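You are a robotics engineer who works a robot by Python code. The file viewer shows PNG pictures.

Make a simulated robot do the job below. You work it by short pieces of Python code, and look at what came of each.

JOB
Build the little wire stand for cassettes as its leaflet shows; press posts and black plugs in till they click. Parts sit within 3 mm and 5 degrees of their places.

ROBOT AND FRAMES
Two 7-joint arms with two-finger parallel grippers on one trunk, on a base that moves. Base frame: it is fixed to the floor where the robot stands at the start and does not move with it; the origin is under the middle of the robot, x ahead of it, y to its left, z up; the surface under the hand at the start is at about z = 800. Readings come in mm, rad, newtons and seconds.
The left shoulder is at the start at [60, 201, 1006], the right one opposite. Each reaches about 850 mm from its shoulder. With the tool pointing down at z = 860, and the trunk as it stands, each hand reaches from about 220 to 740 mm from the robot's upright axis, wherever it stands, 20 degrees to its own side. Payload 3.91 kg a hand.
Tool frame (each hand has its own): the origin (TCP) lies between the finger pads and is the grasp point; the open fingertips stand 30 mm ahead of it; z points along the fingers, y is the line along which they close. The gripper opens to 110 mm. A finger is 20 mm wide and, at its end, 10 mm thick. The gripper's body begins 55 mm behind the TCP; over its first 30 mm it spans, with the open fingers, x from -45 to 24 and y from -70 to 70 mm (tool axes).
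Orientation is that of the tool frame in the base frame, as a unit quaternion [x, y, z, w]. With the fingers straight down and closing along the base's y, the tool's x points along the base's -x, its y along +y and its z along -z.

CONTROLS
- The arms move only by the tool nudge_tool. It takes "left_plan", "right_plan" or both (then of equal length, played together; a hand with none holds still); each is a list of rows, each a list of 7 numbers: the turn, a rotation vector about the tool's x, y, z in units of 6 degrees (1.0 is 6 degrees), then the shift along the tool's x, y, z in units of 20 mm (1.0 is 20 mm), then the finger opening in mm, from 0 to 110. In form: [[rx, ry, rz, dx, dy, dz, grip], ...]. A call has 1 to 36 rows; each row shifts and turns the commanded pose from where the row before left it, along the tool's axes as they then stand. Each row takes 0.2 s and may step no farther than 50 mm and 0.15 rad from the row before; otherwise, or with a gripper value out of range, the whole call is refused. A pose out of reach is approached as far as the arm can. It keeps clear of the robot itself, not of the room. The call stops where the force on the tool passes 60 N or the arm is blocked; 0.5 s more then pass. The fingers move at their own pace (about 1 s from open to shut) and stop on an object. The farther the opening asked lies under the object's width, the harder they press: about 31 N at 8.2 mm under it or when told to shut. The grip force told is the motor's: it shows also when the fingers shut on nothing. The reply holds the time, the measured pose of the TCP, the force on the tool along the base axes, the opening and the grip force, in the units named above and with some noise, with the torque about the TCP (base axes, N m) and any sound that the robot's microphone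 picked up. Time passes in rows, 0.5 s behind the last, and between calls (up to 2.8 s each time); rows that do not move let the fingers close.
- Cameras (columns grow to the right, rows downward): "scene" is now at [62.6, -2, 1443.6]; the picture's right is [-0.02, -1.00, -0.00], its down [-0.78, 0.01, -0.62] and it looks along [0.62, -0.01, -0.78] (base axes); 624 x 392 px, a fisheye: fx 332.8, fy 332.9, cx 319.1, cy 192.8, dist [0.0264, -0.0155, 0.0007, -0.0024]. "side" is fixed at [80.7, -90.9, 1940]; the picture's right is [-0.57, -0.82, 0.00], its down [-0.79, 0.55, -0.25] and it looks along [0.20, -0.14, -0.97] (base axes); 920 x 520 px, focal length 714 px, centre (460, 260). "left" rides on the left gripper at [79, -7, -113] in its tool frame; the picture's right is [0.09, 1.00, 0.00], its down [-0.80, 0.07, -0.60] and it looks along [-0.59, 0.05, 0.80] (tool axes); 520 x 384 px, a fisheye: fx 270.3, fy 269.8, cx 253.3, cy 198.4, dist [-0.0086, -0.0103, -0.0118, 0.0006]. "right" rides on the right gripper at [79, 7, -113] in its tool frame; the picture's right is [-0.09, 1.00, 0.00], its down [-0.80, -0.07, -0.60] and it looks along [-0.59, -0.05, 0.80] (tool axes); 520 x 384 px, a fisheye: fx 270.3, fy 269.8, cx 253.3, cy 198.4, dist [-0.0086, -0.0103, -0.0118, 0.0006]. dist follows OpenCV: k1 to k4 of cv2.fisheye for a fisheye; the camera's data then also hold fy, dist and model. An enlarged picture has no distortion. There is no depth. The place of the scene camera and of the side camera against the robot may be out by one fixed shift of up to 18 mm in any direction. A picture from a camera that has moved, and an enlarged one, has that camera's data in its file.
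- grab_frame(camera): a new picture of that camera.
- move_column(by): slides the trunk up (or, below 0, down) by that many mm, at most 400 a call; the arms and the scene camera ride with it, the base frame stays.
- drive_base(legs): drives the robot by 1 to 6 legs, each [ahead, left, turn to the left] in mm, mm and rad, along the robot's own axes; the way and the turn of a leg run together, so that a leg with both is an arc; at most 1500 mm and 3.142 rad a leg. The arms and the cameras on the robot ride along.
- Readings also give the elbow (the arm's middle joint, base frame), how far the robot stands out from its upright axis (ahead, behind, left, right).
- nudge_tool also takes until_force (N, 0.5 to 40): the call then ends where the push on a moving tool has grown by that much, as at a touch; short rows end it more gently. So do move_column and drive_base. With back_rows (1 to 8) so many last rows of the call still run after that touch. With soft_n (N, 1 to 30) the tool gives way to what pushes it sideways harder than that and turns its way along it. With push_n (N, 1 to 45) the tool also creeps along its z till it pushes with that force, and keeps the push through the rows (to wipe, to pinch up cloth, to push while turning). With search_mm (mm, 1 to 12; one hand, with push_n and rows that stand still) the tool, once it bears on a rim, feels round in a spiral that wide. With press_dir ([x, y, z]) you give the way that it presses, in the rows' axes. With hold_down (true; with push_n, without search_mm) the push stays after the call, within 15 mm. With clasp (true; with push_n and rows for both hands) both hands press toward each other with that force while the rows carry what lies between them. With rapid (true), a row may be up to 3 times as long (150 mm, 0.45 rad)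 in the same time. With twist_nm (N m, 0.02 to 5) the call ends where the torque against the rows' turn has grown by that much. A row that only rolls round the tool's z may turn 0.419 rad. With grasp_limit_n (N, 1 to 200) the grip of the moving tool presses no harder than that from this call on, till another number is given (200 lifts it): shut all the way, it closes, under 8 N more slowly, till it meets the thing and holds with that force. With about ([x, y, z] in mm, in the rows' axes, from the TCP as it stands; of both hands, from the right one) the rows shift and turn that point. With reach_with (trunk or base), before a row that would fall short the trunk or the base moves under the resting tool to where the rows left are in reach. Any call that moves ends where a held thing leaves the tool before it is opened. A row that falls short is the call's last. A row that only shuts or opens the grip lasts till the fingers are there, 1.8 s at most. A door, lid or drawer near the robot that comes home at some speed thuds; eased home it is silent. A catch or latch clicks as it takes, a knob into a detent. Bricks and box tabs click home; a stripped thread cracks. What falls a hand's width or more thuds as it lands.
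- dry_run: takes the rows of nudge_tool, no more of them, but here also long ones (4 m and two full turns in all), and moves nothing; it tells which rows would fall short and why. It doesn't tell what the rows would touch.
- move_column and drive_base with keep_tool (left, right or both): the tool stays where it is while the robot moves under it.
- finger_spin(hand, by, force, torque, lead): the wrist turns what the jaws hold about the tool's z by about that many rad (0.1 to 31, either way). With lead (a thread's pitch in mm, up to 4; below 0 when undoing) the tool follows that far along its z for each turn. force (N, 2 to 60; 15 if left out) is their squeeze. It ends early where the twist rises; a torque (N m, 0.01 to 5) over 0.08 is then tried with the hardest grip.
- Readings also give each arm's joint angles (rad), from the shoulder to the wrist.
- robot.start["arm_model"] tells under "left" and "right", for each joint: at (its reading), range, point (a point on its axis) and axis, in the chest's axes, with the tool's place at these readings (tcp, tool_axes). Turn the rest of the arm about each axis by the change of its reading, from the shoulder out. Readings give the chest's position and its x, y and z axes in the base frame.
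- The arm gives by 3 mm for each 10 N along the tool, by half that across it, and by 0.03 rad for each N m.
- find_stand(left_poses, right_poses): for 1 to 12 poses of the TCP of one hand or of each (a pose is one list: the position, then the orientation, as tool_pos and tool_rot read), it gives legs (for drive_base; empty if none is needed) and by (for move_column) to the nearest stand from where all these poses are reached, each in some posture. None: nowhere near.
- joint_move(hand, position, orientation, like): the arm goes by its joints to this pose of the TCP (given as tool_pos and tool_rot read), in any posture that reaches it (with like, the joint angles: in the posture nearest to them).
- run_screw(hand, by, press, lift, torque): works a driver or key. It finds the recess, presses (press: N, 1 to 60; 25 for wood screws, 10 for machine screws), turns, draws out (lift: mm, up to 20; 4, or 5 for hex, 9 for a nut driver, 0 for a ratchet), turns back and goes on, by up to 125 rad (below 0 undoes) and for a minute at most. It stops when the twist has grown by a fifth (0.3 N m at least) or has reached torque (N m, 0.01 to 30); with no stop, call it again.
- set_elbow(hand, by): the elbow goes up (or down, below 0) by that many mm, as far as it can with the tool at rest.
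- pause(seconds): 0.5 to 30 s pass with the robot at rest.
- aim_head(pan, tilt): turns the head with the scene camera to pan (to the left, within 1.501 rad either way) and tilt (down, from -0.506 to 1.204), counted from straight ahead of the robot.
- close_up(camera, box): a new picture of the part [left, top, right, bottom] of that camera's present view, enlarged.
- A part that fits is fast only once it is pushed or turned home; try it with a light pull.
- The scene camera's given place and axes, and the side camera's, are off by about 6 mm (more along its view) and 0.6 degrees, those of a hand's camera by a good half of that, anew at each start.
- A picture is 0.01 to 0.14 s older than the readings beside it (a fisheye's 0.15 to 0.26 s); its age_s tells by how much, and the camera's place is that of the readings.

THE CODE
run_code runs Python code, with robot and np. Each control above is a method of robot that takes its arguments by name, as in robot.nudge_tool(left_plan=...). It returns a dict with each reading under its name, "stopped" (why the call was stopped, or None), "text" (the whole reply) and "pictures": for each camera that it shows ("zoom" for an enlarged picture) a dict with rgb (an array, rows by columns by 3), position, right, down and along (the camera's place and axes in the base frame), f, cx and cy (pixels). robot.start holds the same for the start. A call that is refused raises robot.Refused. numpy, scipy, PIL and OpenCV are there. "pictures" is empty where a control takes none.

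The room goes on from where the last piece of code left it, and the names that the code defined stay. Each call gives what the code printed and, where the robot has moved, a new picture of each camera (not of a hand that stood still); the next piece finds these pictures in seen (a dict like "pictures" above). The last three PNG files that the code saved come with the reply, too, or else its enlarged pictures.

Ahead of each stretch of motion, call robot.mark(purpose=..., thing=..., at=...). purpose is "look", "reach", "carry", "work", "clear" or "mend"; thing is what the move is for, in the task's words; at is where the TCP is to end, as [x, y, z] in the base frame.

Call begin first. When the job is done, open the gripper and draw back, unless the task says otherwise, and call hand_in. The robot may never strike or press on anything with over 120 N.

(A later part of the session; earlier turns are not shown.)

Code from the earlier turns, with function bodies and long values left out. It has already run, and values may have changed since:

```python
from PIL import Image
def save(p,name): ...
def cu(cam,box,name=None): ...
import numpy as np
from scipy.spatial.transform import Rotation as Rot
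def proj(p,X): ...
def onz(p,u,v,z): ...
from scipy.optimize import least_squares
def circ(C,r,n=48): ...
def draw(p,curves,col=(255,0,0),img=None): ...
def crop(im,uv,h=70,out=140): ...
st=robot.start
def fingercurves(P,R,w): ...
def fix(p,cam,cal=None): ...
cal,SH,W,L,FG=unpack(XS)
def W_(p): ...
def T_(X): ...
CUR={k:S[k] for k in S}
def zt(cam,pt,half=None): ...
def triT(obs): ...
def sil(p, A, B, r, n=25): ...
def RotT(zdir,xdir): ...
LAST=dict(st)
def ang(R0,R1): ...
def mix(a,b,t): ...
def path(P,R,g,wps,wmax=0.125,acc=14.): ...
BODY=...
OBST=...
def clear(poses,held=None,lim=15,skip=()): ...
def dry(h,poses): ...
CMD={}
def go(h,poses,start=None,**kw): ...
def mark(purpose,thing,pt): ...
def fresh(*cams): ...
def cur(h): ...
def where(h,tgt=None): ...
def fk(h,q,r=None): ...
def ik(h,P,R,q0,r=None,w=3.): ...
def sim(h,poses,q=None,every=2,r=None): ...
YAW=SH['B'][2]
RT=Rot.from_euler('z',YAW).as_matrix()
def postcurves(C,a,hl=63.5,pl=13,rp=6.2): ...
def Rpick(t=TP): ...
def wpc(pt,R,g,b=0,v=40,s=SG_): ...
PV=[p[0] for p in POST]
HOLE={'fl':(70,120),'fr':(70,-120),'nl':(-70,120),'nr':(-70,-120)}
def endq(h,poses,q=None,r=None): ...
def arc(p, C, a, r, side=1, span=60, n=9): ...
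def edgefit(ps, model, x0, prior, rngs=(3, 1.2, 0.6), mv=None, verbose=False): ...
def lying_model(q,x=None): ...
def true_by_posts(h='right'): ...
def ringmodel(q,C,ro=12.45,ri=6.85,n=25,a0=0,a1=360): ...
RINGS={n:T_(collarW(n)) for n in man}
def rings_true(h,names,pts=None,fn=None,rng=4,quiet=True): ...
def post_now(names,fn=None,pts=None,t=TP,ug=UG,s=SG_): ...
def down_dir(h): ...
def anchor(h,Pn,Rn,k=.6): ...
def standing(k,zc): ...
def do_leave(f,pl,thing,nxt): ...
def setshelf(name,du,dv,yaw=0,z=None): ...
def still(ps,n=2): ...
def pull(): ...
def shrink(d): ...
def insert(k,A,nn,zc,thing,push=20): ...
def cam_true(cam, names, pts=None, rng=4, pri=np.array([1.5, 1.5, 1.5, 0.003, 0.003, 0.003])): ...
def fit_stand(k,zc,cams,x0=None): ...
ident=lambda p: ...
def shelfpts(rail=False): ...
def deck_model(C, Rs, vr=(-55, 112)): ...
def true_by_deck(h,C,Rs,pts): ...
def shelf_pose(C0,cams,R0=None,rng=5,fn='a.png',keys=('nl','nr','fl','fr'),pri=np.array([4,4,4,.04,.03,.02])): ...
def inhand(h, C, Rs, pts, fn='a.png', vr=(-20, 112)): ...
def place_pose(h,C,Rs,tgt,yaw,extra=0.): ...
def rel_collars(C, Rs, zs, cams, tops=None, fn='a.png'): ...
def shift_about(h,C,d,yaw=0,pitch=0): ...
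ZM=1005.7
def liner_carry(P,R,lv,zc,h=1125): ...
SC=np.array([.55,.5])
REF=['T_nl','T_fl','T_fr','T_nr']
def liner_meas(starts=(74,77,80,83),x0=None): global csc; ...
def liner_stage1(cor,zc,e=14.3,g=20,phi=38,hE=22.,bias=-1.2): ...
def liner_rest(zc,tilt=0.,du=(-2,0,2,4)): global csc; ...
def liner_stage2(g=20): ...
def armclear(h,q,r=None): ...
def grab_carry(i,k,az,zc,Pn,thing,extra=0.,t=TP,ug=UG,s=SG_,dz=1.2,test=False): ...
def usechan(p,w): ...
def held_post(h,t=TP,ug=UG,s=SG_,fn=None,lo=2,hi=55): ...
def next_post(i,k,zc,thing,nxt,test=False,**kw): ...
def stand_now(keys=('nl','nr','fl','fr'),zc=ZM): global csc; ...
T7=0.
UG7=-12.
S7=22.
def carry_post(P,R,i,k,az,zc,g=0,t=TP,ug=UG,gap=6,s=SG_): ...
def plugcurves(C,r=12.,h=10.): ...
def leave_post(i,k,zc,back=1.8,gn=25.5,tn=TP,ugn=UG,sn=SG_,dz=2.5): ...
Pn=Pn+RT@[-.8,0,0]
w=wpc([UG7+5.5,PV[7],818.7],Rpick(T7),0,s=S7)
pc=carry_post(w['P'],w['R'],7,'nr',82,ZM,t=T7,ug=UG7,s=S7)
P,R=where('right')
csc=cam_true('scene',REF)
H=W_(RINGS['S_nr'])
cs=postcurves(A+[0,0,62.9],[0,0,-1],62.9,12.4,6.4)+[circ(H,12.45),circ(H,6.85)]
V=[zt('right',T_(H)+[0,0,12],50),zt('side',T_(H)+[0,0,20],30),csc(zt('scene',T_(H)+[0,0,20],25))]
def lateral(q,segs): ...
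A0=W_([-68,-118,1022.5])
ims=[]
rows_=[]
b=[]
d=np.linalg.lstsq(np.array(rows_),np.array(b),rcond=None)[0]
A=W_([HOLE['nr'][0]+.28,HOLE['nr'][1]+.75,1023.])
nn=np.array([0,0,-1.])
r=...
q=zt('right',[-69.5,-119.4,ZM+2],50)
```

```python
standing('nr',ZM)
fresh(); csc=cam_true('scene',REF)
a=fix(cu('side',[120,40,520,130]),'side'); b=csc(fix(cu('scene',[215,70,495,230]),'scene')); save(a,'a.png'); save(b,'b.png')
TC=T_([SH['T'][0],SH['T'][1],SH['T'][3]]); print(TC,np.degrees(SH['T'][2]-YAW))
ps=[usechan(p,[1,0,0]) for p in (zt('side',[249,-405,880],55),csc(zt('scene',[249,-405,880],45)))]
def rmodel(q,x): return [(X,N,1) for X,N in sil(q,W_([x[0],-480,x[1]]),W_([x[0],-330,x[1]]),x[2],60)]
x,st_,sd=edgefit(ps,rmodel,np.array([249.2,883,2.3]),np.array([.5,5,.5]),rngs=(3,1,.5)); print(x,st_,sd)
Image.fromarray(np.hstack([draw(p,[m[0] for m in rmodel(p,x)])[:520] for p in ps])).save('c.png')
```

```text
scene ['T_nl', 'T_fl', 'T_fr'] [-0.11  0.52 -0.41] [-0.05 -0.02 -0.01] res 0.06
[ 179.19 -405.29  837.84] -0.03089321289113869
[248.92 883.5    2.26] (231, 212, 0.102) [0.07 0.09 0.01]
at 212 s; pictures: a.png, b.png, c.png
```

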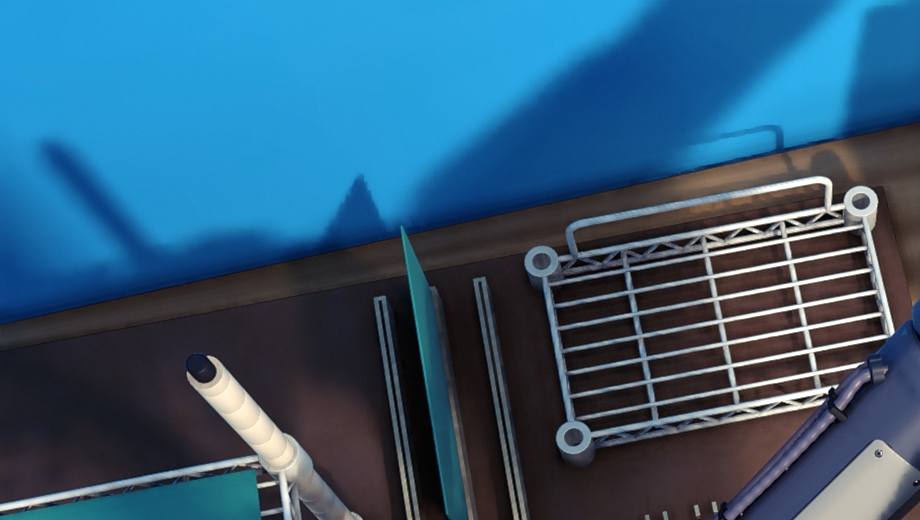

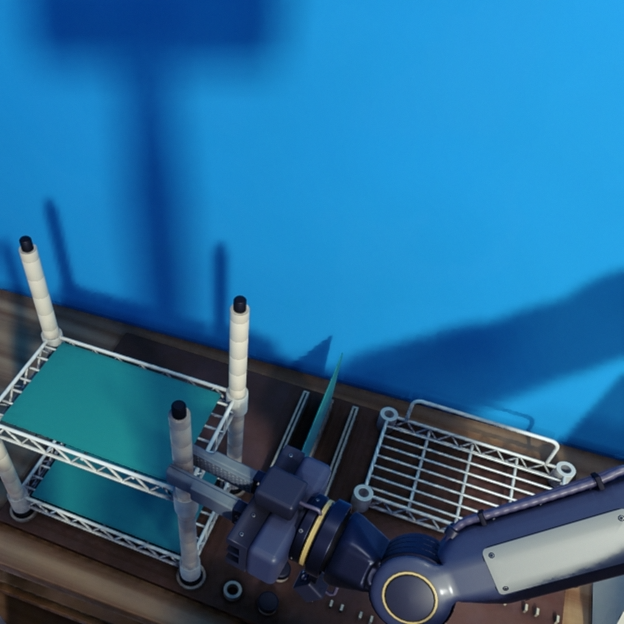

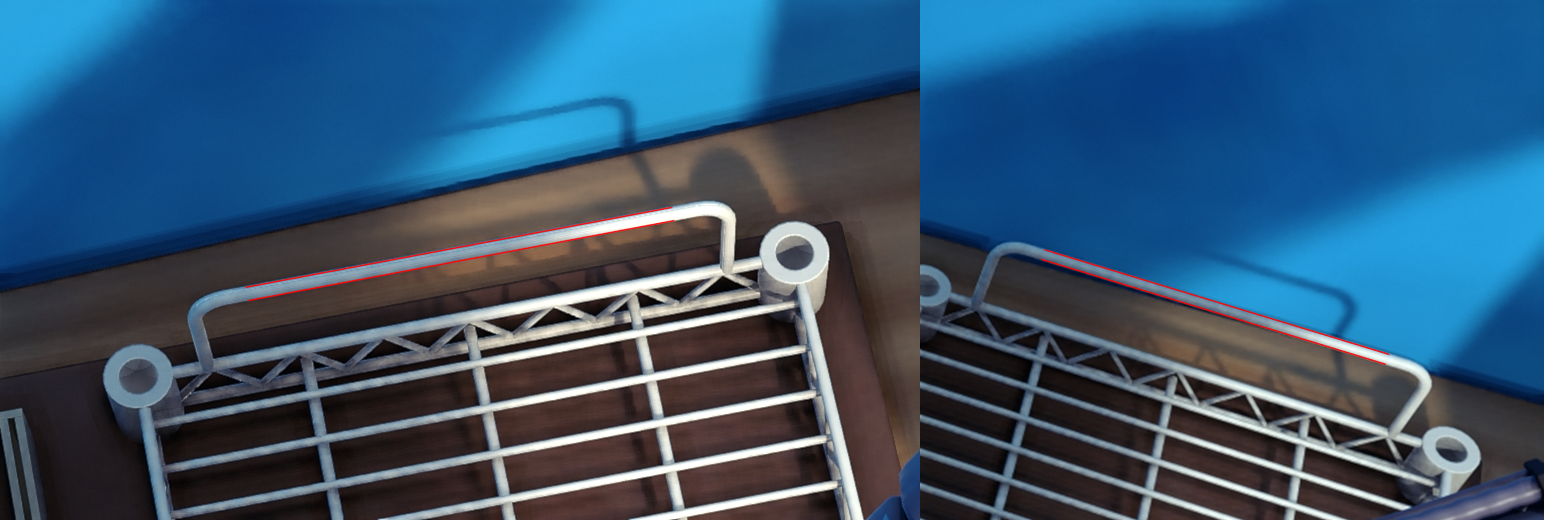

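```python
print('rail shadow',triT([(ps[0],625,104),(ps[1],1349-920,296)]))
print('liner shadow',triT([(a,361,175),(b,331,336)]))
print('post shadow',triT([(a,49,147),(b,220,246)]))
print('bench back edge',T_(onz(ps[0],300,229,800)),T_(onz(ps[0],900,96,800)),T_(onz(ps[1],600,400,800)))
P,R=cur('right')
hb=[P+np.array([[x,y,-55],[x,y,-85]])@R.T for x in(-24,24) for y in (-70,70)]+[P+np.array([[-24,y,z],[24,y,z]])@R.T for y in(-70,70,-62,62) for z in (-55,)]
q=zt('side',T_(P+R@[0,0,-80]),55); Image.fromarray(draw(q,hb)).save('a.png')
q=csc(zt('scene',T_(P+R@[0,0,-80]),55)); Image.fromarray(draw(q,hb)).save('b.png')
```

```text
rail shadow (array([ 322.89, -475.69,  834.91]), [2.2, 2.2])
liner shadow (array([ 317.08, -173.02,  885.65]), [0.2, 0.2])
post shadow (array([ 308.3 ,   -0.31, 1000.52]), [0.3, 0.3])
bench back edge [ 315.67 -352.1   800.  ] [ 324.24 -583.87  800.  ] [ 323.76 -566.06  800.  ]
at 212 s; pictures: a.png, b.png
```

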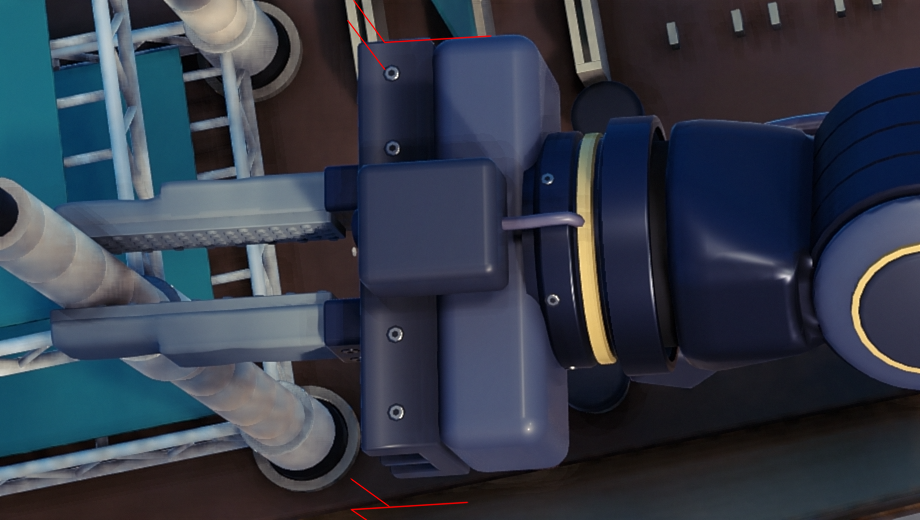

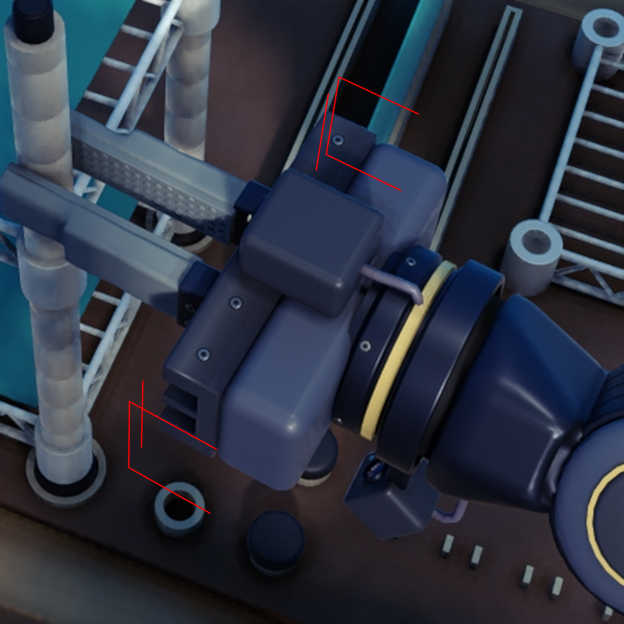

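```python
import inspect
names=[n for n,v in list(globals().items()) if callable(v) and getattr(v,'__module__',None) in ('__main__',None,'builtins') and not n.startswith('_')]
out=[]
for n,v in list(globals().items()):
    if inspect.isfunction(v):
        try: out.append(n+str(inspect.signature(v)))
        except Exception as e: out.append(n)
print('\n'.join(out))
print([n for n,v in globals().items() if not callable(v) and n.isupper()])
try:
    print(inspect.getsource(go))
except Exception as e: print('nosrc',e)
```

```text
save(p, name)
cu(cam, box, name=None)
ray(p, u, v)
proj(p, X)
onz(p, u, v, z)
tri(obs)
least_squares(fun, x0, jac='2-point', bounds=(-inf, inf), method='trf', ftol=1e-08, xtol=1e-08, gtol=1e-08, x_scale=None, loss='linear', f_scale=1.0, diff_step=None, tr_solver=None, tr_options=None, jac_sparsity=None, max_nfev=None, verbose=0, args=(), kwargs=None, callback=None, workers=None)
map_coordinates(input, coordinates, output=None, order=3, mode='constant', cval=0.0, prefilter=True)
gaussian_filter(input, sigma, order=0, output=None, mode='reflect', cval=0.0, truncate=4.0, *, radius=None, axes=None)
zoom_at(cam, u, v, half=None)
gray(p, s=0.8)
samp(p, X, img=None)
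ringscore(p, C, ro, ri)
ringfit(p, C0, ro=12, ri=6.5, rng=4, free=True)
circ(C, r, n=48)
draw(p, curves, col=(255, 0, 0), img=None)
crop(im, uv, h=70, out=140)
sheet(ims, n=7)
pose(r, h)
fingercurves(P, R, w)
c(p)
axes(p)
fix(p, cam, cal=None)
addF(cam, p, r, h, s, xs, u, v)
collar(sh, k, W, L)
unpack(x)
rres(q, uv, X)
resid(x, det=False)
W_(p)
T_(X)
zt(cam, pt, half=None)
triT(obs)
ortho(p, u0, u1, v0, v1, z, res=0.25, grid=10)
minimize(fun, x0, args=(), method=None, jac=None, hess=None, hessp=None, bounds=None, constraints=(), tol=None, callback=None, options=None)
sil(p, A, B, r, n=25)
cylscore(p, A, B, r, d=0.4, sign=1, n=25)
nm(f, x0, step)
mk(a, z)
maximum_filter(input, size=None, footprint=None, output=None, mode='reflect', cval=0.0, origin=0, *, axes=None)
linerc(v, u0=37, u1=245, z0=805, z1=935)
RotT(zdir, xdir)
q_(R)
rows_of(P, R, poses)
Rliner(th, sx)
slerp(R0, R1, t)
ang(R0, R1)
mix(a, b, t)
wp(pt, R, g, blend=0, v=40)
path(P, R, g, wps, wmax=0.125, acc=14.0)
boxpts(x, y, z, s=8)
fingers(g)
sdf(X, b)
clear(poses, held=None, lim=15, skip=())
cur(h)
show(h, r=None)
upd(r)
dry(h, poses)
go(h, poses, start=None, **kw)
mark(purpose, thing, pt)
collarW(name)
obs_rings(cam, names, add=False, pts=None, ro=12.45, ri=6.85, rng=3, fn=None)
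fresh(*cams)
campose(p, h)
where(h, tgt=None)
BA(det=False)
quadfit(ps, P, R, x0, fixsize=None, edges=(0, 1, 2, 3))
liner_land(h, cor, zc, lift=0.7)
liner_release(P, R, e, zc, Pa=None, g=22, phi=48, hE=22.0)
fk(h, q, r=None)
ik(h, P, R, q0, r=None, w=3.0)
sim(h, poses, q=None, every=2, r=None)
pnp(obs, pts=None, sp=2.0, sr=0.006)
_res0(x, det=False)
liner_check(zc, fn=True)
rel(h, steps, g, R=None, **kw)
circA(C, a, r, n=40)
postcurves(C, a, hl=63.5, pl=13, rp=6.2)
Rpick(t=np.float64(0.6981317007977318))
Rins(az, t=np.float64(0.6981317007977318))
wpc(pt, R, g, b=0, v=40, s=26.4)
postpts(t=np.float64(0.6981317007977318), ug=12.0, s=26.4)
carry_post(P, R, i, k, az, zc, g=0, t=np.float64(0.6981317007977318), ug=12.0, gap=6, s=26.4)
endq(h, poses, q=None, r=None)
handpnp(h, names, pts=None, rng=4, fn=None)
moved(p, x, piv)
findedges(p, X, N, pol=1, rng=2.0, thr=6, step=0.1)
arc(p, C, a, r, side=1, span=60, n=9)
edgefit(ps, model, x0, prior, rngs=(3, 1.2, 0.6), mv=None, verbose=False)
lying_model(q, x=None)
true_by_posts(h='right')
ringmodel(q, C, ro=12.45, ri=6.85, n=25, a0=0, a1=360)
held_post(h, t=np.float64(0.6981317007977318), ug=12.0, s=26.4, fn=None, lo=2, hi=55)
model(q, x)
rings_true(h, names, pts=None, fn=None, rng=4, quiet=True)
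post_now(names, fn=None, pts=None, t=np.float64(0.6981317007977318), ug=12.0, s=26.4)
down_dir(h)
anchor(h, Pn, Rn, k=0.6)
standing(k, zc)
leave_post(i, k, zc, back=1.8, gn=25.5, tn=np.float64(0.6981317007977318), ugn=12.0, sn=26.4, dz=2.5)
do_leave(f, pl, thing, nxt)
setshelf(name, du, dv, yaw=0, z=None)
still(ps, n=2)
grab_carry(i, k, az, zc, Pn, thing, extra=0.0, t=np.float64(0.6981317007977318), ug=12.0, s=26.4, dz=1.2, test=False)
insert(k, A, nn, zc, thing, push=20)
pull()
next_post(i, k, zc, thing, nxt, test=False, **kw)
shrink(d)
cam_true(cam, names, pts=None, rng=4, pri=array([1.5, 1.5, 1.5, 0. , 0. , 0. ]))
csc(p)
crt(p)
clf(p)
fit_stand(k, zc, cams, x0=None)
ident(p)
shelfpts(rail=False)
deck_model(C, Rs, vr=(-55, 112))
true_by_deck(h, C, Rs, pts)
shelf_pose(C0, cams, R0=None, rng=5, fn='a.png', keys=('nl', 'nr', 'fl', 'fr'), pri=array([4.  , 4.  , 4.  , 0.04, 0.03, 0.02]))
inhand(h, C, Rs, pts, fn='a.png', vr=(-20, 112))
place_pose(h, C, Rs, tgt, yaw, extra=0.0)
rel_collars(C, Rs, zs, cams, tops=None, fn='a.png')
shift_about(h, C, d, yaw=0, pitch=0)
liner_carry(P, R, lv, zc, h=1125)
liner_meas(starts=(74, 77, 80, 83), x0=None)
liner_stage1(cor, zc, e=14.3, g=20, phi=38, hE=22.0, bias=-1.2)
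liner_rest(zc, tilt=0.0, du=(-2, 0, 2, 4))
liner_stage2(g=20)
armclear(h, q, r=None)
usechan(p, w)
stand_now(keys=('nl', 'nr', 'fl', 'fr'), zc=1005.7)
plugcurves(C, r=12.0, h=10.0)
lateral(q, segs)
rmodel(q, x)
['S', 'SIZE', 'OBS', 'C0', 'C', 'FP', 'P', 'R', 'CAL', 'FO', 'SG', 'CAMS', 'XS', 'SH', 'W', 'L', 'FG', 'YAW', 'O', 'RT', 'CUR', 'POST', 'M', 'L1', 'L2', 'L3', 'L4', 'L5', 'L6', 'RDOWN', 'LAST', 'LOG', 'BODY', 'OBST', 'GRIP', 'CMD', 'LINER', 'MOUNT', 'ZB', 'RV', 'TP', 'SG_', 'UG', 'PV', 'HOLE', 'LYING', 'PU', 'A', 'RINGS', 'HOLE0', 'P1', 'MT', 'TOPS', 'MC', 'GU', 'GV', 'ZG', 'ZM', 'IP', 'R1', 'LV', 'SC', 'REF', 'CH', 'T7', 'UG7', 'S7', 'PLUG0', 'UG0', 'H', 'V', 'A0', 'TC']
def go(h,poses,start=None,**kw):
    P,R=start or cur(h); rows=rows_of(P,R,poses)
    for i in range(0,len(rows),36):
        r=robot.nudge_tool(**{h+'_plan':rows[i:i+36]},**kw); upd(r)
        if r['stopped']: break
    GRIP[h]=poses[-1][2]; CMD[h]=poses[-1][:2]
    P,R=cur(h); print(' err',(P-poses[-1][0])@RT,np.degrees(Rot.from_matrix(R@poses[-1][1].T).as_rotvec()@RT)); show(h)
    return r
at 212 s; pictures: none, as the robot has not moved
```

```python
print(BODY.shape if hasattr(BODY,'shape') else BODY)
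fresh()
for cam,fn in (('side','a.png'),('scene','b.png'),('right','c.png')): Image.fromarray(np.asarray(CUR[cam]['rgb']).astype(np.uint8)).save(fn)
```

```text
(1510, 3)
at 212 s; pictures: a.png, b.png, c.png
```

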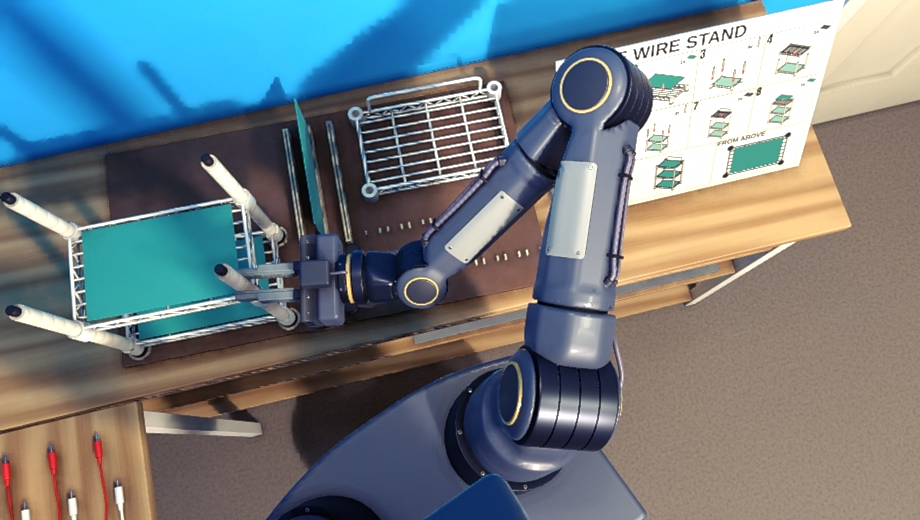

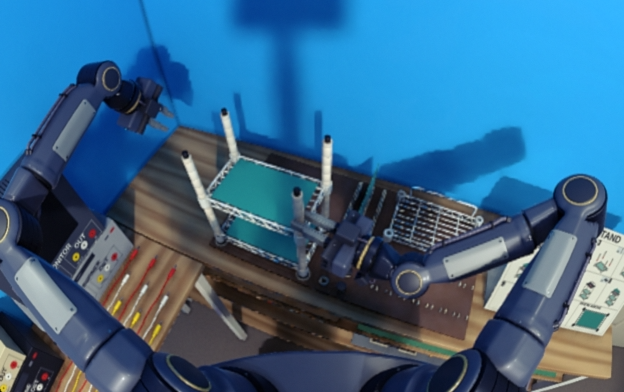

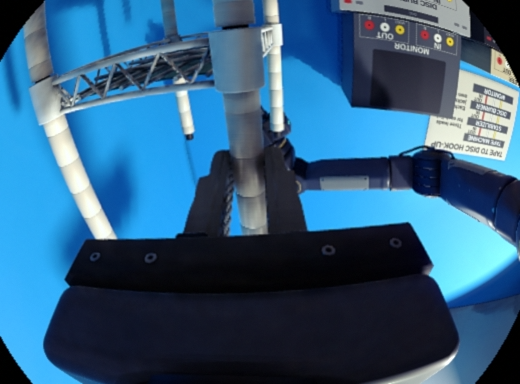

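```python
x,cor=liner_rest(ZM)
p=zt('side',[179,-405,850],95); Image.fromarray(np.asarray(p['rgb']).astype(np.uint8)).save('b.png')
p=zt('scene',[179,-405,850],60); Image.fromarray(np.asarray(p['rgb']).astype(np.uint8)).save('c.png')
```

```text
scene ['T_nl', 'T_fl', 'T_fr'] [-0.11  0.49 -0.39] [-0.05 -0.02 -0.01] res 0.05
dv,dz,du,rot [ 0.42  0.63  1.47 -0.33 -0.64 -0.46] 354
[[  67.3   104.68 1001.27]
 [  64.94 -104.   1002.95]
 [ -63.45 -102.55 1002.2 ]
 [ -61.09  106.13 1000.52]]
at 212 s; pictures: a.png, b.png, c.png
```

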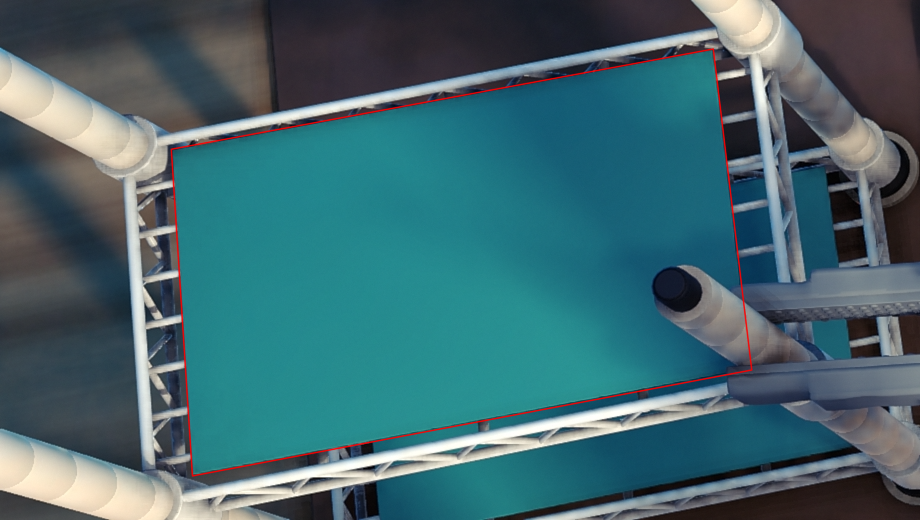

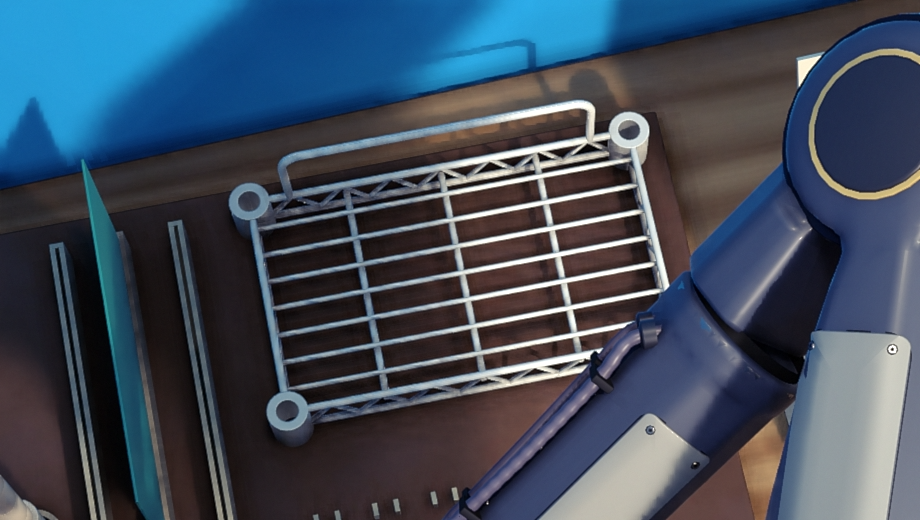

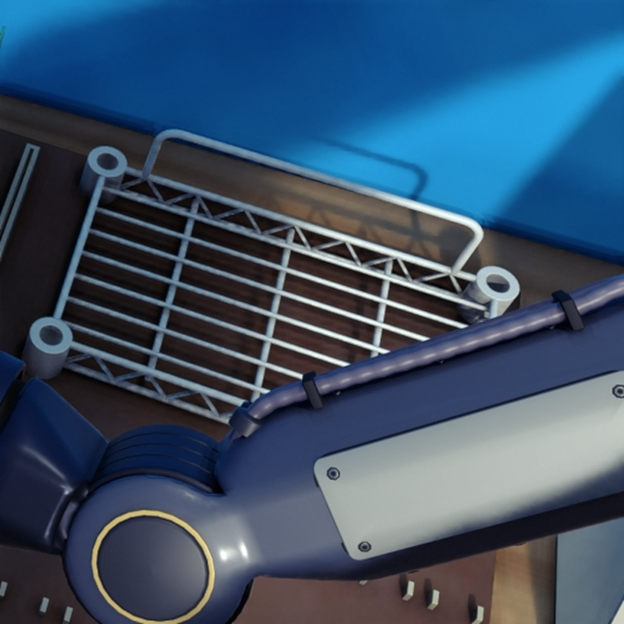

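```python
def Rtop(t,s=-1): t=np.radians(t); return RotT([0,np.sin(t),-np.cos(t)],[0,s*np.cos(t),s*np.sin(t)])
print(np.array(st['arm_model']['right']['range']).T)
ZT=1161.5
P0,R0=CMD['right']
for t in (10,15,20,25,30):
  for s in (-1,1):
    R=Rtop(t,s); tr=np.radians(t)
    tip=np.array([249.1,-405.3,832.4+10*np.sin(tr)]); Pg=W_(tip)-30*R[:,2]
    Pp=Pg+RT@np.array([SC[0]-TC[0],SC[1]-TC[1],ZT-TC[2]])
    pl=path(P0,R0,28,[dict(P=P0-R0[:,2]*60,R=R0,g=28,b=20,v=40),dict(P=Pg+RT@[-20,0,110],R=R,g=24,b=30,v=40),dict(P=Pg,R=R,g=24,b=0,v=40)])
    q,e,el=endq('right',pl)
    pl2=path(Pg,R,0,[dict(P=Pg+RT@[-40,0,250],R=R,g=0,b=60,v=40),dict(P=Pp+RT@[0,-260,30],R=R,g=0,b=60,v=40),dict(P=Pp+[0,0,25],R=R,g=0,b=0,v=40)])
    q2,e2,el2=endq('right',pl2,q)
    print(t,s,'pick',q,round(e,1),el,armclear('right',q),'\n     place',q2,round(e2,1),el2)
```

```text
[[-2.25 -1.47 -2.57  0.03 -2.86 -2.01 -3.  ]
 [ 2.25  2.06  2.57  2.65  2.86  2.01  3.  ]]
10 -1 pick [ 0.15  1.06 -0.45  1.15 -2.82 -0.86  1.41] 0.0 [  16. -445. 1273.] ('wall', 9) 
     place [-0.79  1.11 -0.85  0.54 -2.6  -1.66  2.34] 0.0 [-154. -248. 1350.]
10 1 pick [ 0.73  1.13  0.7   1.15  2.21 -1.03 -1.07] 0.0 [  14. -600. 1201.] ('wall', 9) 
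     place [-0.4   1.09  0.78  0.54  2.28 -1.72 -0.43] 0.0 [ -59. -308. 1320.]
15 -1 pick [ 0.24  1.04 -0.34  1.15 -2.83 -0.86  1.36] 0.0 [  18. -472. 1272.] ('wall', 9) 
     place [-0.81  1.03 -0.79  0.69 -2.63 -1.52  2.3 ] 0.0 [-162. -265. 1371.]
15 1 pick [ 0.06  1.14 -0.74  1.15  0.76  0.96  1.14] 0.0 [  16. -408. 1262.] ('wall', 9) 
     place [-0.83  1.05 -0.88  0.69  0.6   1.54  2.28] 0.0 [-167. -258. 1368.]
20 -1 pick [ 0.34  1.03 -0.23  1.15 -2.83 -0.87  1.32] 0.0 [  19. -499. 1267.] ('wall', 9) 
     place [-0.81  0.95 -0.7   0.82 -2.66 -1.4   2.28] 0.0 [-164. -286. 1388.]
20 1 pick [ 0.23  1.06 -0.44  1.15  0.53  0.91  1.2 ] 0.0 [  20. -468. 1268.] ('wall', 9) 
     place [-0.71  0.9  -0.43  0.82  0.25  1.36  2.37] 0.0 [-143. -307. 1392.]
25 -1 pick [ 0.43  1.02 -0.12  1.14 -2.84 -0.88  1.28] 0.0 [  18. -526. 1259.] ('wall', 9) 
     place [-0.77  0.87 -0.58  0.93 -2.71 -1.27  2.26] 0.0 [-159. -310. 1402.]
25 1 pick [ 0.42  1.02 -0.14  1.14  0.32  0.88  1.27] 0.0 [  19. -523. 1259.] ('wall', 9) 
     place [-0.54  0.81 -0.05  0.93 -0.    1.23  2.46] 0.0 [-114. -350. 1397.]
30 -1 pick [ 0.5   1.03 -0.06  1.12 -2.79 -0.91  1.21] 0.0 [  18. -543. 1250.] ('wall', 9) 
     place [-0.7   0.79 -0.41  1.03 -2.78 -1.14  2.26] 0.0 [-148. -339. 1412.]
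30 1 pick [0.59 1.04 0.12 1.12 0.15 0.89 1.32] 0.0 [  14. -568. 1241.] ('leaflet', 7) 
     place [-0.39  0.77  0.23  1.03 -0.16  1.12  2.53] 0.0 [ -91. -384. 1394.]
at 212 s; pictures: none, as the robot has not moved
```

```python
TT=12; RG=Rtop(TT,-1); tr=np.radians(TT)
tipG=np.array([249.15,-405.3,832.24+10*np.sin(tr)]); PG=W_(tipG)-30*RG[:,2]   # finger corner just on the deck
PH=PG+[0,0,66]
print(T_(PG),T_(PH))
P0,R0=CMD['right']; P0=P0-[0,0,1.8]
q0=np.array(LAST['right_joint angles'])
Pb=P0-R0[:,2]*62
qb,e,el=endq('right',[(P0-R0[:,2]*s,R0,28) for s in (20,40,62)]); print(qb,e,el)
qh,e=ik('right',PH,RG,np.array([.4,1.0,-.1,1.15,.2,.95,-1.9]),w=1.); qh,e=ik('right',PH,RG,qh); print(qh,e,T_(fk('right',qh)[2][3]))
OBST['wall']=((319,400),(-1100,600),(700,2000))
for t in np.linspace(0,1,11):
    q=qb+(qh-qb)*t; P,R,pts=fk('right',q); print(round(t,1),T_(P).round(),np.round(RT.T@R[:,2],2),np.round(RT.T@R[:,0],2),clear([(P,R,24)],lim=30),armclear('right',q))
```

```text
[ 249.15 -411.54  863.66] [ 249.15 -411.54  929.66]
[ 0.88  1.01  0.71  2.48 -1.17 -0.77 -0.6 ] 0.017513098066476915 [ -18. -646. 1228.]
[ 0.22  0.9  -0.26  1.18  0.11  0.94 -1.61] 7.783184907677226e-07 [  -3.07 -482.49 1311.61]
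0.0 [ -81. -202. 1054.] [0.13 0.99 0.01] [ 0.    0.01 -1.  ] {} ('leaflet', 175)
0.1 [ -38. -206.  981.] [ 0.17  0.95 -0.25] [ 0.03 -0.26 -0.96] {} ('leaflet', 160)
0.2 [   3. -227.  917.] [ 0.2   0.85 -0.48] [ 0.04 -0.5  -0.87] {('fing', 'L2'): (5.5, 0)} ('leaflet', 143)
0.3 [  42. -259.  867.] [ 0.2   0.72 -0.67] [ 0.03 -0.69 -0.73] {('fing', 'bench'): (28.5, 0), ('fing', 'L2'): (27.2, 0), ('fing', 'slots'): (5.4, 0), ('fing', 'Plugd'): (6.5, 0)} ('leaflet', 126)
0.4 [  78. -297.  834.] [ 0.19  0.57 -0.8 ] [ 0.01 -0.82 -0.57] {('body', 'T'): (16.7, 0), ('fing', 'bench'): (-7.5, 0), ('fing', 'T'): (-9.0, 0), ('fing', 'slots'): (27.0, 0)} ('leaflet', 108)
0.5 [ 111. -335.  817.] [ 0.16  0.42 -0.89] [-0.01 -0.9  -0.43] {('body', 'T'): (17.1, 0), ('fing', 'bench'): (-25.3, 0), ('fing', 'T'): (-18.7, 0)} ('leaflet', 92)
0.6 [ 142. -369.  815.] [ 0.12  0.31 -0.94] [-0.03 -0.95 -0.31] {('body', 'T'): (18.1, 0), ('fing', 'bench'): (-26.5, 0), ('fing', 'T'): (-18.7, 0)} ('leaflet', 79)
0.7 [ 172. -395.  827.] [ 0.08  0.23 -0.97] [-0.05 -0.97 -0.23] {('body', 'rail'): (9.2, 0), ('fing', 'bench'): (-13.6, 0), ('fing', 'T'): (-18.7, 0)} ('leaflet', 69)
0.8 [ 200. -411.  851.] [ 0.05  0.18 -0.98] [-0.05 -0.98 -0.19] {('body', 'rail'): (18.9, 0), ('body', 'leaflet'): (28.2, 0), ('fing', 'bench'): (11.4, 0), ('fing', 'T'): (-18.0, 0), ('fing', 'rail'): (17.7, 0)} ('leaflet', 68)
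0.9 [ 226. -416.  886.] [ 0.02  0.18 -0.98] [-0.04 -0.98 -0.18] {('body', 'wall'): (22.5, 0), ('body', 'leaflet'): (23.6, 0), ('fing', 'T'): (17.0, 0), ('fing', 'rail'): (-2.7, 0)} ('wall', 42)
1.0 [ 249. -412.  930.] [ 0.    0.21 -0.98] [-0.   -0.98 -0.21] {('body', 'wall'): (-0.2, 0), ('body', 'leaflet'): (25.7, 0), ('fing', 'rail'): (16.8, 0)} ('wall', 15)
at 212 s; pictures: none, as the robot has not moved
```

```python
def bez(Ps,t):
    Ps=[np.array(p,float) for p in Ps]
    while len(Ps)>1: Ps=[a+(b-a)*t for a,b in zip(Ps,Ps[1:])]
    return Ps[0]
def jpath(h,qa,qb,ctrl,Pa,Ra,Pb,Rb,ease=lambda t:t,n=80):
    # dense list of (P,R,q): TCP on a Bezier curve, joints near their straight way
    rg=np.array(st['arm_model'][h]['range']); out=[]; q=qa.copy()
    Fa,Fb=fk(h,qa),fk(h,qb); dRa=Rot.from_matrix(Ra@Fa[1].T).as_rotvec(); dRb=Rot.from_matrix(Rb@Fb[1].T).as_rotvec()
    wt=np.array([3,3,20,3,40,40,40.])
    for t in np.linspace(0,1,n):
        P=bez([Pa]+[W_(c) for c in ctrl]+[Pb],t); off=(Pa-Fa[0])*(1-t)+(Pb-Fb[0])*t; qt=qa+(qb-qa)*ease(t)
        s=least_squares(lambda q:np.r_[fk(h,q)[0]+off-P,wt*(q-qt)],np.clip(q,rg[:,0]+1e-3,rg[:,1]-1e-3),bounds=(rg[:,0],rg[:,1])); q=s.x
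        out.append((P,Rot.from_rotvec(dRa*(1-t)+dRb*t).as_matrix()@fk(h,q)[1],q))
    return out
def timed(D,vmax=40,wmax=.125,acc=14.,v0=3,v1=2):
    # D: dense (P,R,g) -> rows' poses
    ds=np.array([max(np.linalg.norm(D[i+1][0]-D[i][0]),ang(D[i][1],D[i+1][1])*40/wmax,1e-4) for i in range(len(D)-1)])
    V=np.ones(len(D))*vmax; V[0]=v0; V[-1]=v1
    for i in range(len(ds)): V[i+1]=min(V[i+1],np.sqrt(V[i]**2+2*acc*ds[i]))
    for i in range(len(ds))[::-1]: V[i]=min(V[i],np.sqrt(V[i+1]**2+2*acc*.7*ds[i]))
    T=np.r_[0,np.cumsum(ds/((V[1:]+V[:-1])/2))]; n=max(1,int(np.ceil(T[-1]))); out=[]
    for t in np.linspace(0,T[-1],n+1)[1:]:
        i=min(np.searchsorted(T,t,side='right')-1,len(ds)-1); out.append(mix(D[i],D[i+1],min(1,(t-T[i])/(T[i+1]-T[i]))))
    return out
Pb=P0-R0[:,2]*42
qb,e,el=endq('right',[(P0-R0[:,2]*s,R0,28) for s in (20,42)])
J=jpath('right',qb,qh,[[-85,-290,1055],[150,-400,1060],[235,-411,990]],Pb,R0,PH,RG,ease=lambda t:np.clip(t/.9,0,1)**1.0)
for i in list(range(0,80,6))+[79]:
    P,R,q=J[i]; print(i,T_(P).round(),np.round(RT.T@R[:,2],2),np.round(RT.T@R[:,0],2),q,clear([(P,R,24)],lim=25),armclear('right',q))
```

```text
0 [ -78. -182. 1055.] [0.13 0.99 0.01] [ 0.    0.01 -1.  ] [ 0.81  1.04  0.72  2.45 -1.08 -0.78 -0.65] {('fing', 'post_nr_1005'): (22.7, 0)} ('leaflet', 165)
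6 [ -72. -215. 1055.] [ 0.16  0.94 -0.29] [ 0.32 -0.33 -0.89] [ 0.7   0.6   0.65  2.53 -0.98 -0.64 -0.73] {} ('post_nr_1005', 226)
12 [ -54. -247. 1054.] [ 0.27  0.83 -0.48] [ 0.46 -0.55 -0.7 ] [ 0.6   0.34  0.56  2.55 -0.88 -0.49 -0.81] {} ('post_nr_1005', 235)
18 [ -26. -277. 1053.] [ 0.38  0.71 -0.59] [ 0.46 -0.7  -0.55] [ 0.52  0.21  0.48  2.53 -0.77 -0.35 -0.89] {} ('post_nr_1005', 241)
24 [   8. -305. 1050.] [ 0.44  0.59 -0.67] [ 0.4  -0.8  -0.45] [ 0.47  0.17  0.39  2.46 -0.67 -0.2  -0.97] {} ('post_nr_1005', 246)
30 [  45. -330. 1045.] [ 0.46  0.49 -0.74] [ 0.31 -0.87 -0.38] [ 0.43  0.18  0.31  2.35 -0.57 -0.05 -1.06] {} ('leaflet', 232)
36 [  83. -351. 1038.] [ 0.45  0.4  -0.8 ] [ 0.22 -0.92 -0.33] [ 0.38  0.24  0.22  2.21 -0.47  0.09 -1.14] {} ('leaflet', 205)
42 [ 120. -369. 1029.] [ 0.4   0.33 -0.85] [ 0.14 -0.94 -0.3 ] [ 0.34  0.31  0.14  2.06 -0.37  0.24 -1.22] {} ('leaflet', 177)
48 [ 154. -384. 1017.] [ 0.34  0.28 -0.9 ] [ 0.08 -0.96 -0.27] [ 0.3   0.41  0.06  1.89 -0.27  0.38 -1.3 ] {} ('leaflet', 152)
54 [ 183. -395. 1003.] [ 0.26  0.25 -0.93] [ 0.03 -0.97 -0.25] [ 0.26  0.51 -0.03  1.72 -0.17  0.53 -1.38] {} ('leaflet', 133)
60 [ 208. -403.  987.] [ 0.18  0.23 -0.96] [ 0.01 -0.97 -0.23] [ 0.23  0.62 -0.11  1.54 -0.07  0.67 -1.46] {} ('wall', 92)
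66 [ 227. -408.  970.] [ 0.09  0.22 -0.97] [-0.   -0.98 -0.22] [ 0.21  0.73 -0.19  1.38  0.03  0.82 -1.54] {} ('wall', 55)
72 [ 241. -411.  951.] [ 0.01  0.22 -0.98] [ 0.   -0.98 -0.22] [ 0.2   0.84 -0.26  1.23  0.11  0.94 -1.61] {('body', 'wall'): (8.8, 0)} ('wall', 25)
78 [ 248. -411.  933.] [ 0.    0.21 -0.98] [ 0.   -0.98 -0.21] [ 0.22  0.9  -0.26  1.19  0.11  0.94 -1.61] {('body', 'wall'): (0.7, 0), ('fing', 'rail'): (19.3, 0)} ('wall', 16)
79 [ 249. -412.  930.] [ 0.    0.21 -0.98] [-0.   -0.98 -0.21] [ 0.22  0.9  -0.26  1.18  0.11  0.94 -1.61] {('body', 'wall'): (-0.2, 0), ('fing', 'rail'): (16.8, 0)} ('wall', 15)
at 212 s; pictures: none, as the robot has not moved
```

```python
out=[(P0,R0,0),(P0,R0,28)]+[(P0-R0[:,2]*s,R0,28) for s in (6,20,34,42)]
D=[(P,R,28+(18-28)*min(1,i/40)) for i,(P,R,q) in enumerate(J)]
sw=timed(D,vmax=38,v0=8)
print(len(sw)); q=sim('right',out+sw,every=4)
print(dry('right',out+sw)[:600])
```

```text
21
0 [ 0.65  1.1   0.73  2.38 -0.91 -0.8  -0.72] 0.0 elbow [  17. -581. 1217.]
4 [ 0.78  1.05  0.72  2.44 -1.04 -0.78 -0.67] 0.0 elbow [   1. -617. 1222.]
8 [ 0.79  0.83  0.72  2.5  -1.01 -0.69 -0.71] 0.0 elbow [ -33. -624. 1290.]
12 [ 0.71  0.43  0.68  2.55 -0.87 -0.5  -0.84] 0.0 elbow [-117. -603. 1393.]
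16 [ 0.55  0.17  0.48  2.45 -0.6  -0.17 -1.06] 0.1 elbow [-189. -581. 1437.]
20 [ 0.46  0.38  0.26  1.95 -0.5   0.35 -1.11] 0.0 elbow [-125. -572. 1411.]
24 [ 0.51  0.84  0.28  1.23 -0.39  0.98 -1.31] 0.0 elbow [ -13. -559. 1305.]
26 [ 0.5   0.9   0.27  1.18 -0.4   0.98 -1.32] 0.0 elbow [  -1. -554. 1287.]
every row is in reach
at 212 s; pictures: scene, side
```

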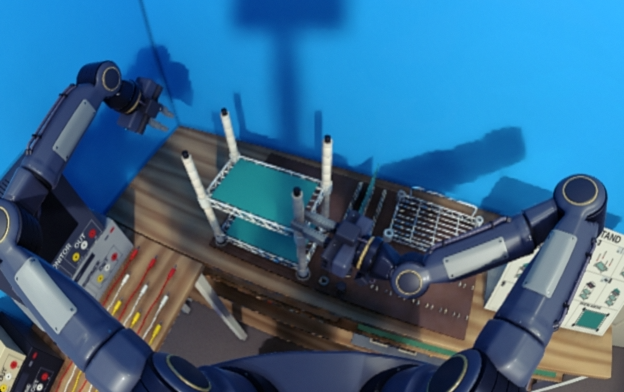

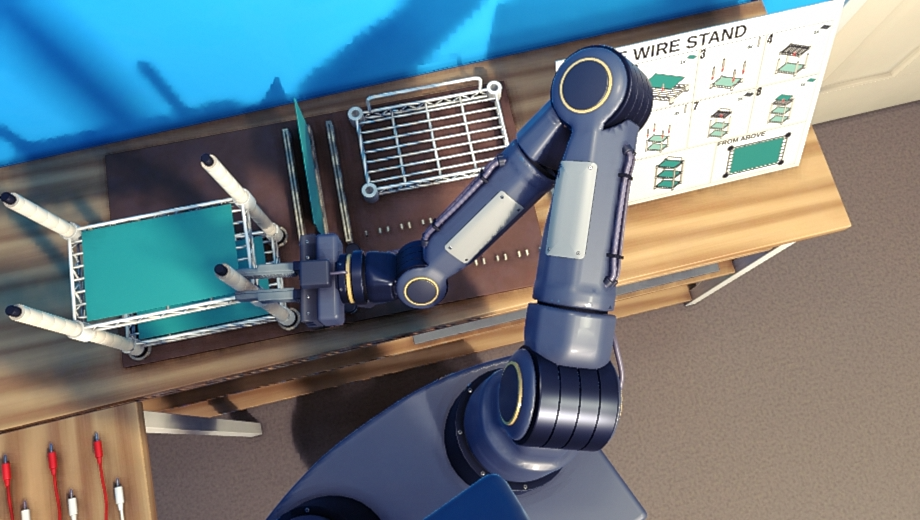

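```python
mark('clear','upper post',T_(Pb))
r=go('right',out,start=CMD['right'])
if not r['stopped']:
    mark('reach','top shelf',T_(PH))
    r=go('right',still(sw),start=CMD['right'])
print(r['stopped'],LAST['right_joint angles'])
fresh()
p=zt('right',[249,-405,875],70); P,R=where('right')
Image.fromarray(draw(p,fingercurves(P,R,LAST['right_width'])+[W_([[249,-505,883.5],[249,-305,883.5]]),W_([[249.15,-505,835.3],[249.15,-305,835.3]])])).save('a.png')
p=zt('side',[249,-405,900],80); Image.fromarray(draw(p,fingercurves(P,R,LAST['right_width']))).save('b.png')
```

```text
t 214.3 stopped None | right joints allow a turn about the tool's z of: [6.109, -2.618]
 err [ 1.54 -1.24 -2.19] [-0.38 -0.01 -0.13]
right T [ -77.1  -182.28 1054.2 ] z [0.13 0.99 0.01] x [ 0.    0.01 -1.  ] w 28.4 gf 0.0 F [-0.87  0.5   0.7 ] M [ 0.02 -0.01 -0.01] q [0.812, 1.037, 0.719, 2.459, -1.075, -0.775, -0.651]
t 219.4 stopped None | right joints allow a turn about the tool's z of: [5.061, -1.92]
 err [ 2.4  -2.76 -3.11] [-0.25 -0.35  0.45]
right T [ 250.43 -411.98  929.4 ] z [ 0.    0.2  -0.98] x [ 0.   -0.98 -0.2 ] w 17.7 gf 0.1 F [-0.2   0.46  0.8 ] M [-0.01 -0.03  0.  ] q [0.471, 0.897, 0.208, 1.185, -0.347, 0.96, -1.351]
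None [0.471, 0.897, 0.208, 1.185, -0.347, 0.96, -1.351]
right at [ 251.55 -414.29  926.56] z [0.004, 0.204, -0.979] x [0.009, -0.979, -0.204] err [ 2.4  -2.76 -3.11] [-0.25 -0.35  0.45]
at 219 s; pictures: scene, right, side, a.png, b.png
```

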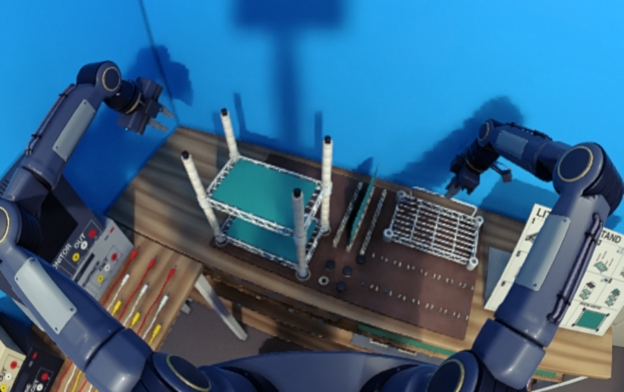

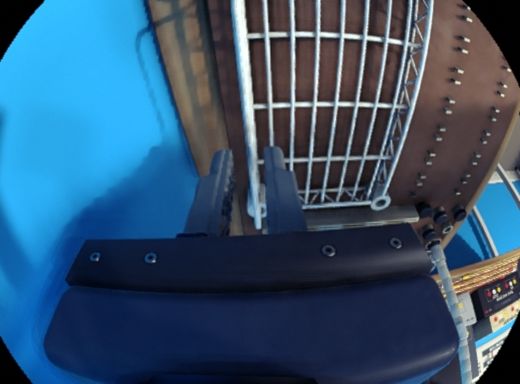

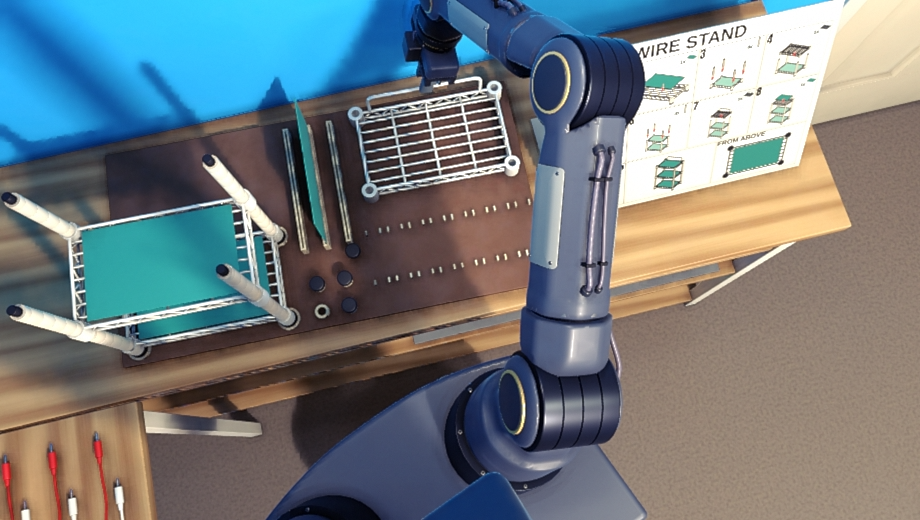

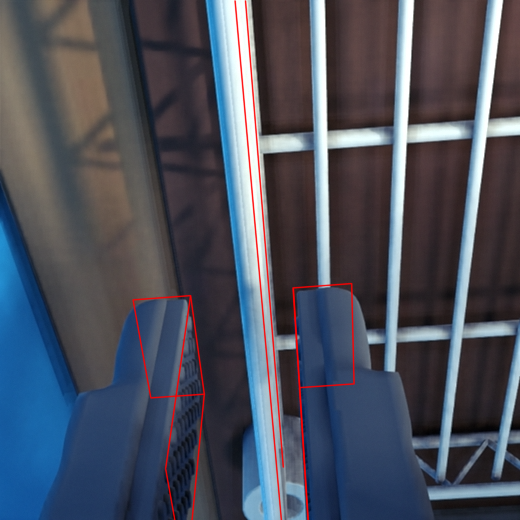

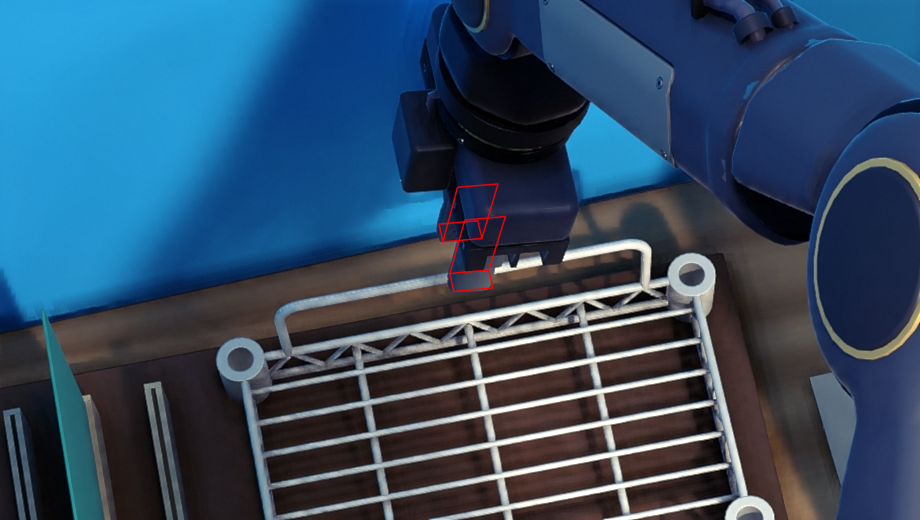

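```python
CT=W_(TC) if len(TC)==3 else None; print(TC)
Pn,Rn=true_by_deck('right',W_(TC),RT,[[215,-420,832],[190,-360,832],[150,-410,832]])
print(T_(Pn), 'tip',T_(Pn+Rn[:,2]*30))
```

```text
[ 179.19 -405.29  837.84]
true-reported [-1.54  1.53  1.65] [ 0.23  0.1  -0.08] (1057, 969, 0.088) [0.06 0.05 0.08] true-cmd [ 0.86 -1.22 -1.46] [-0.02 -0.26  0.37]
[ 250.01 -412.76  928.21] tip [ 250.1  -406.53  898.86]
at 219 s; pictures: a.png
```

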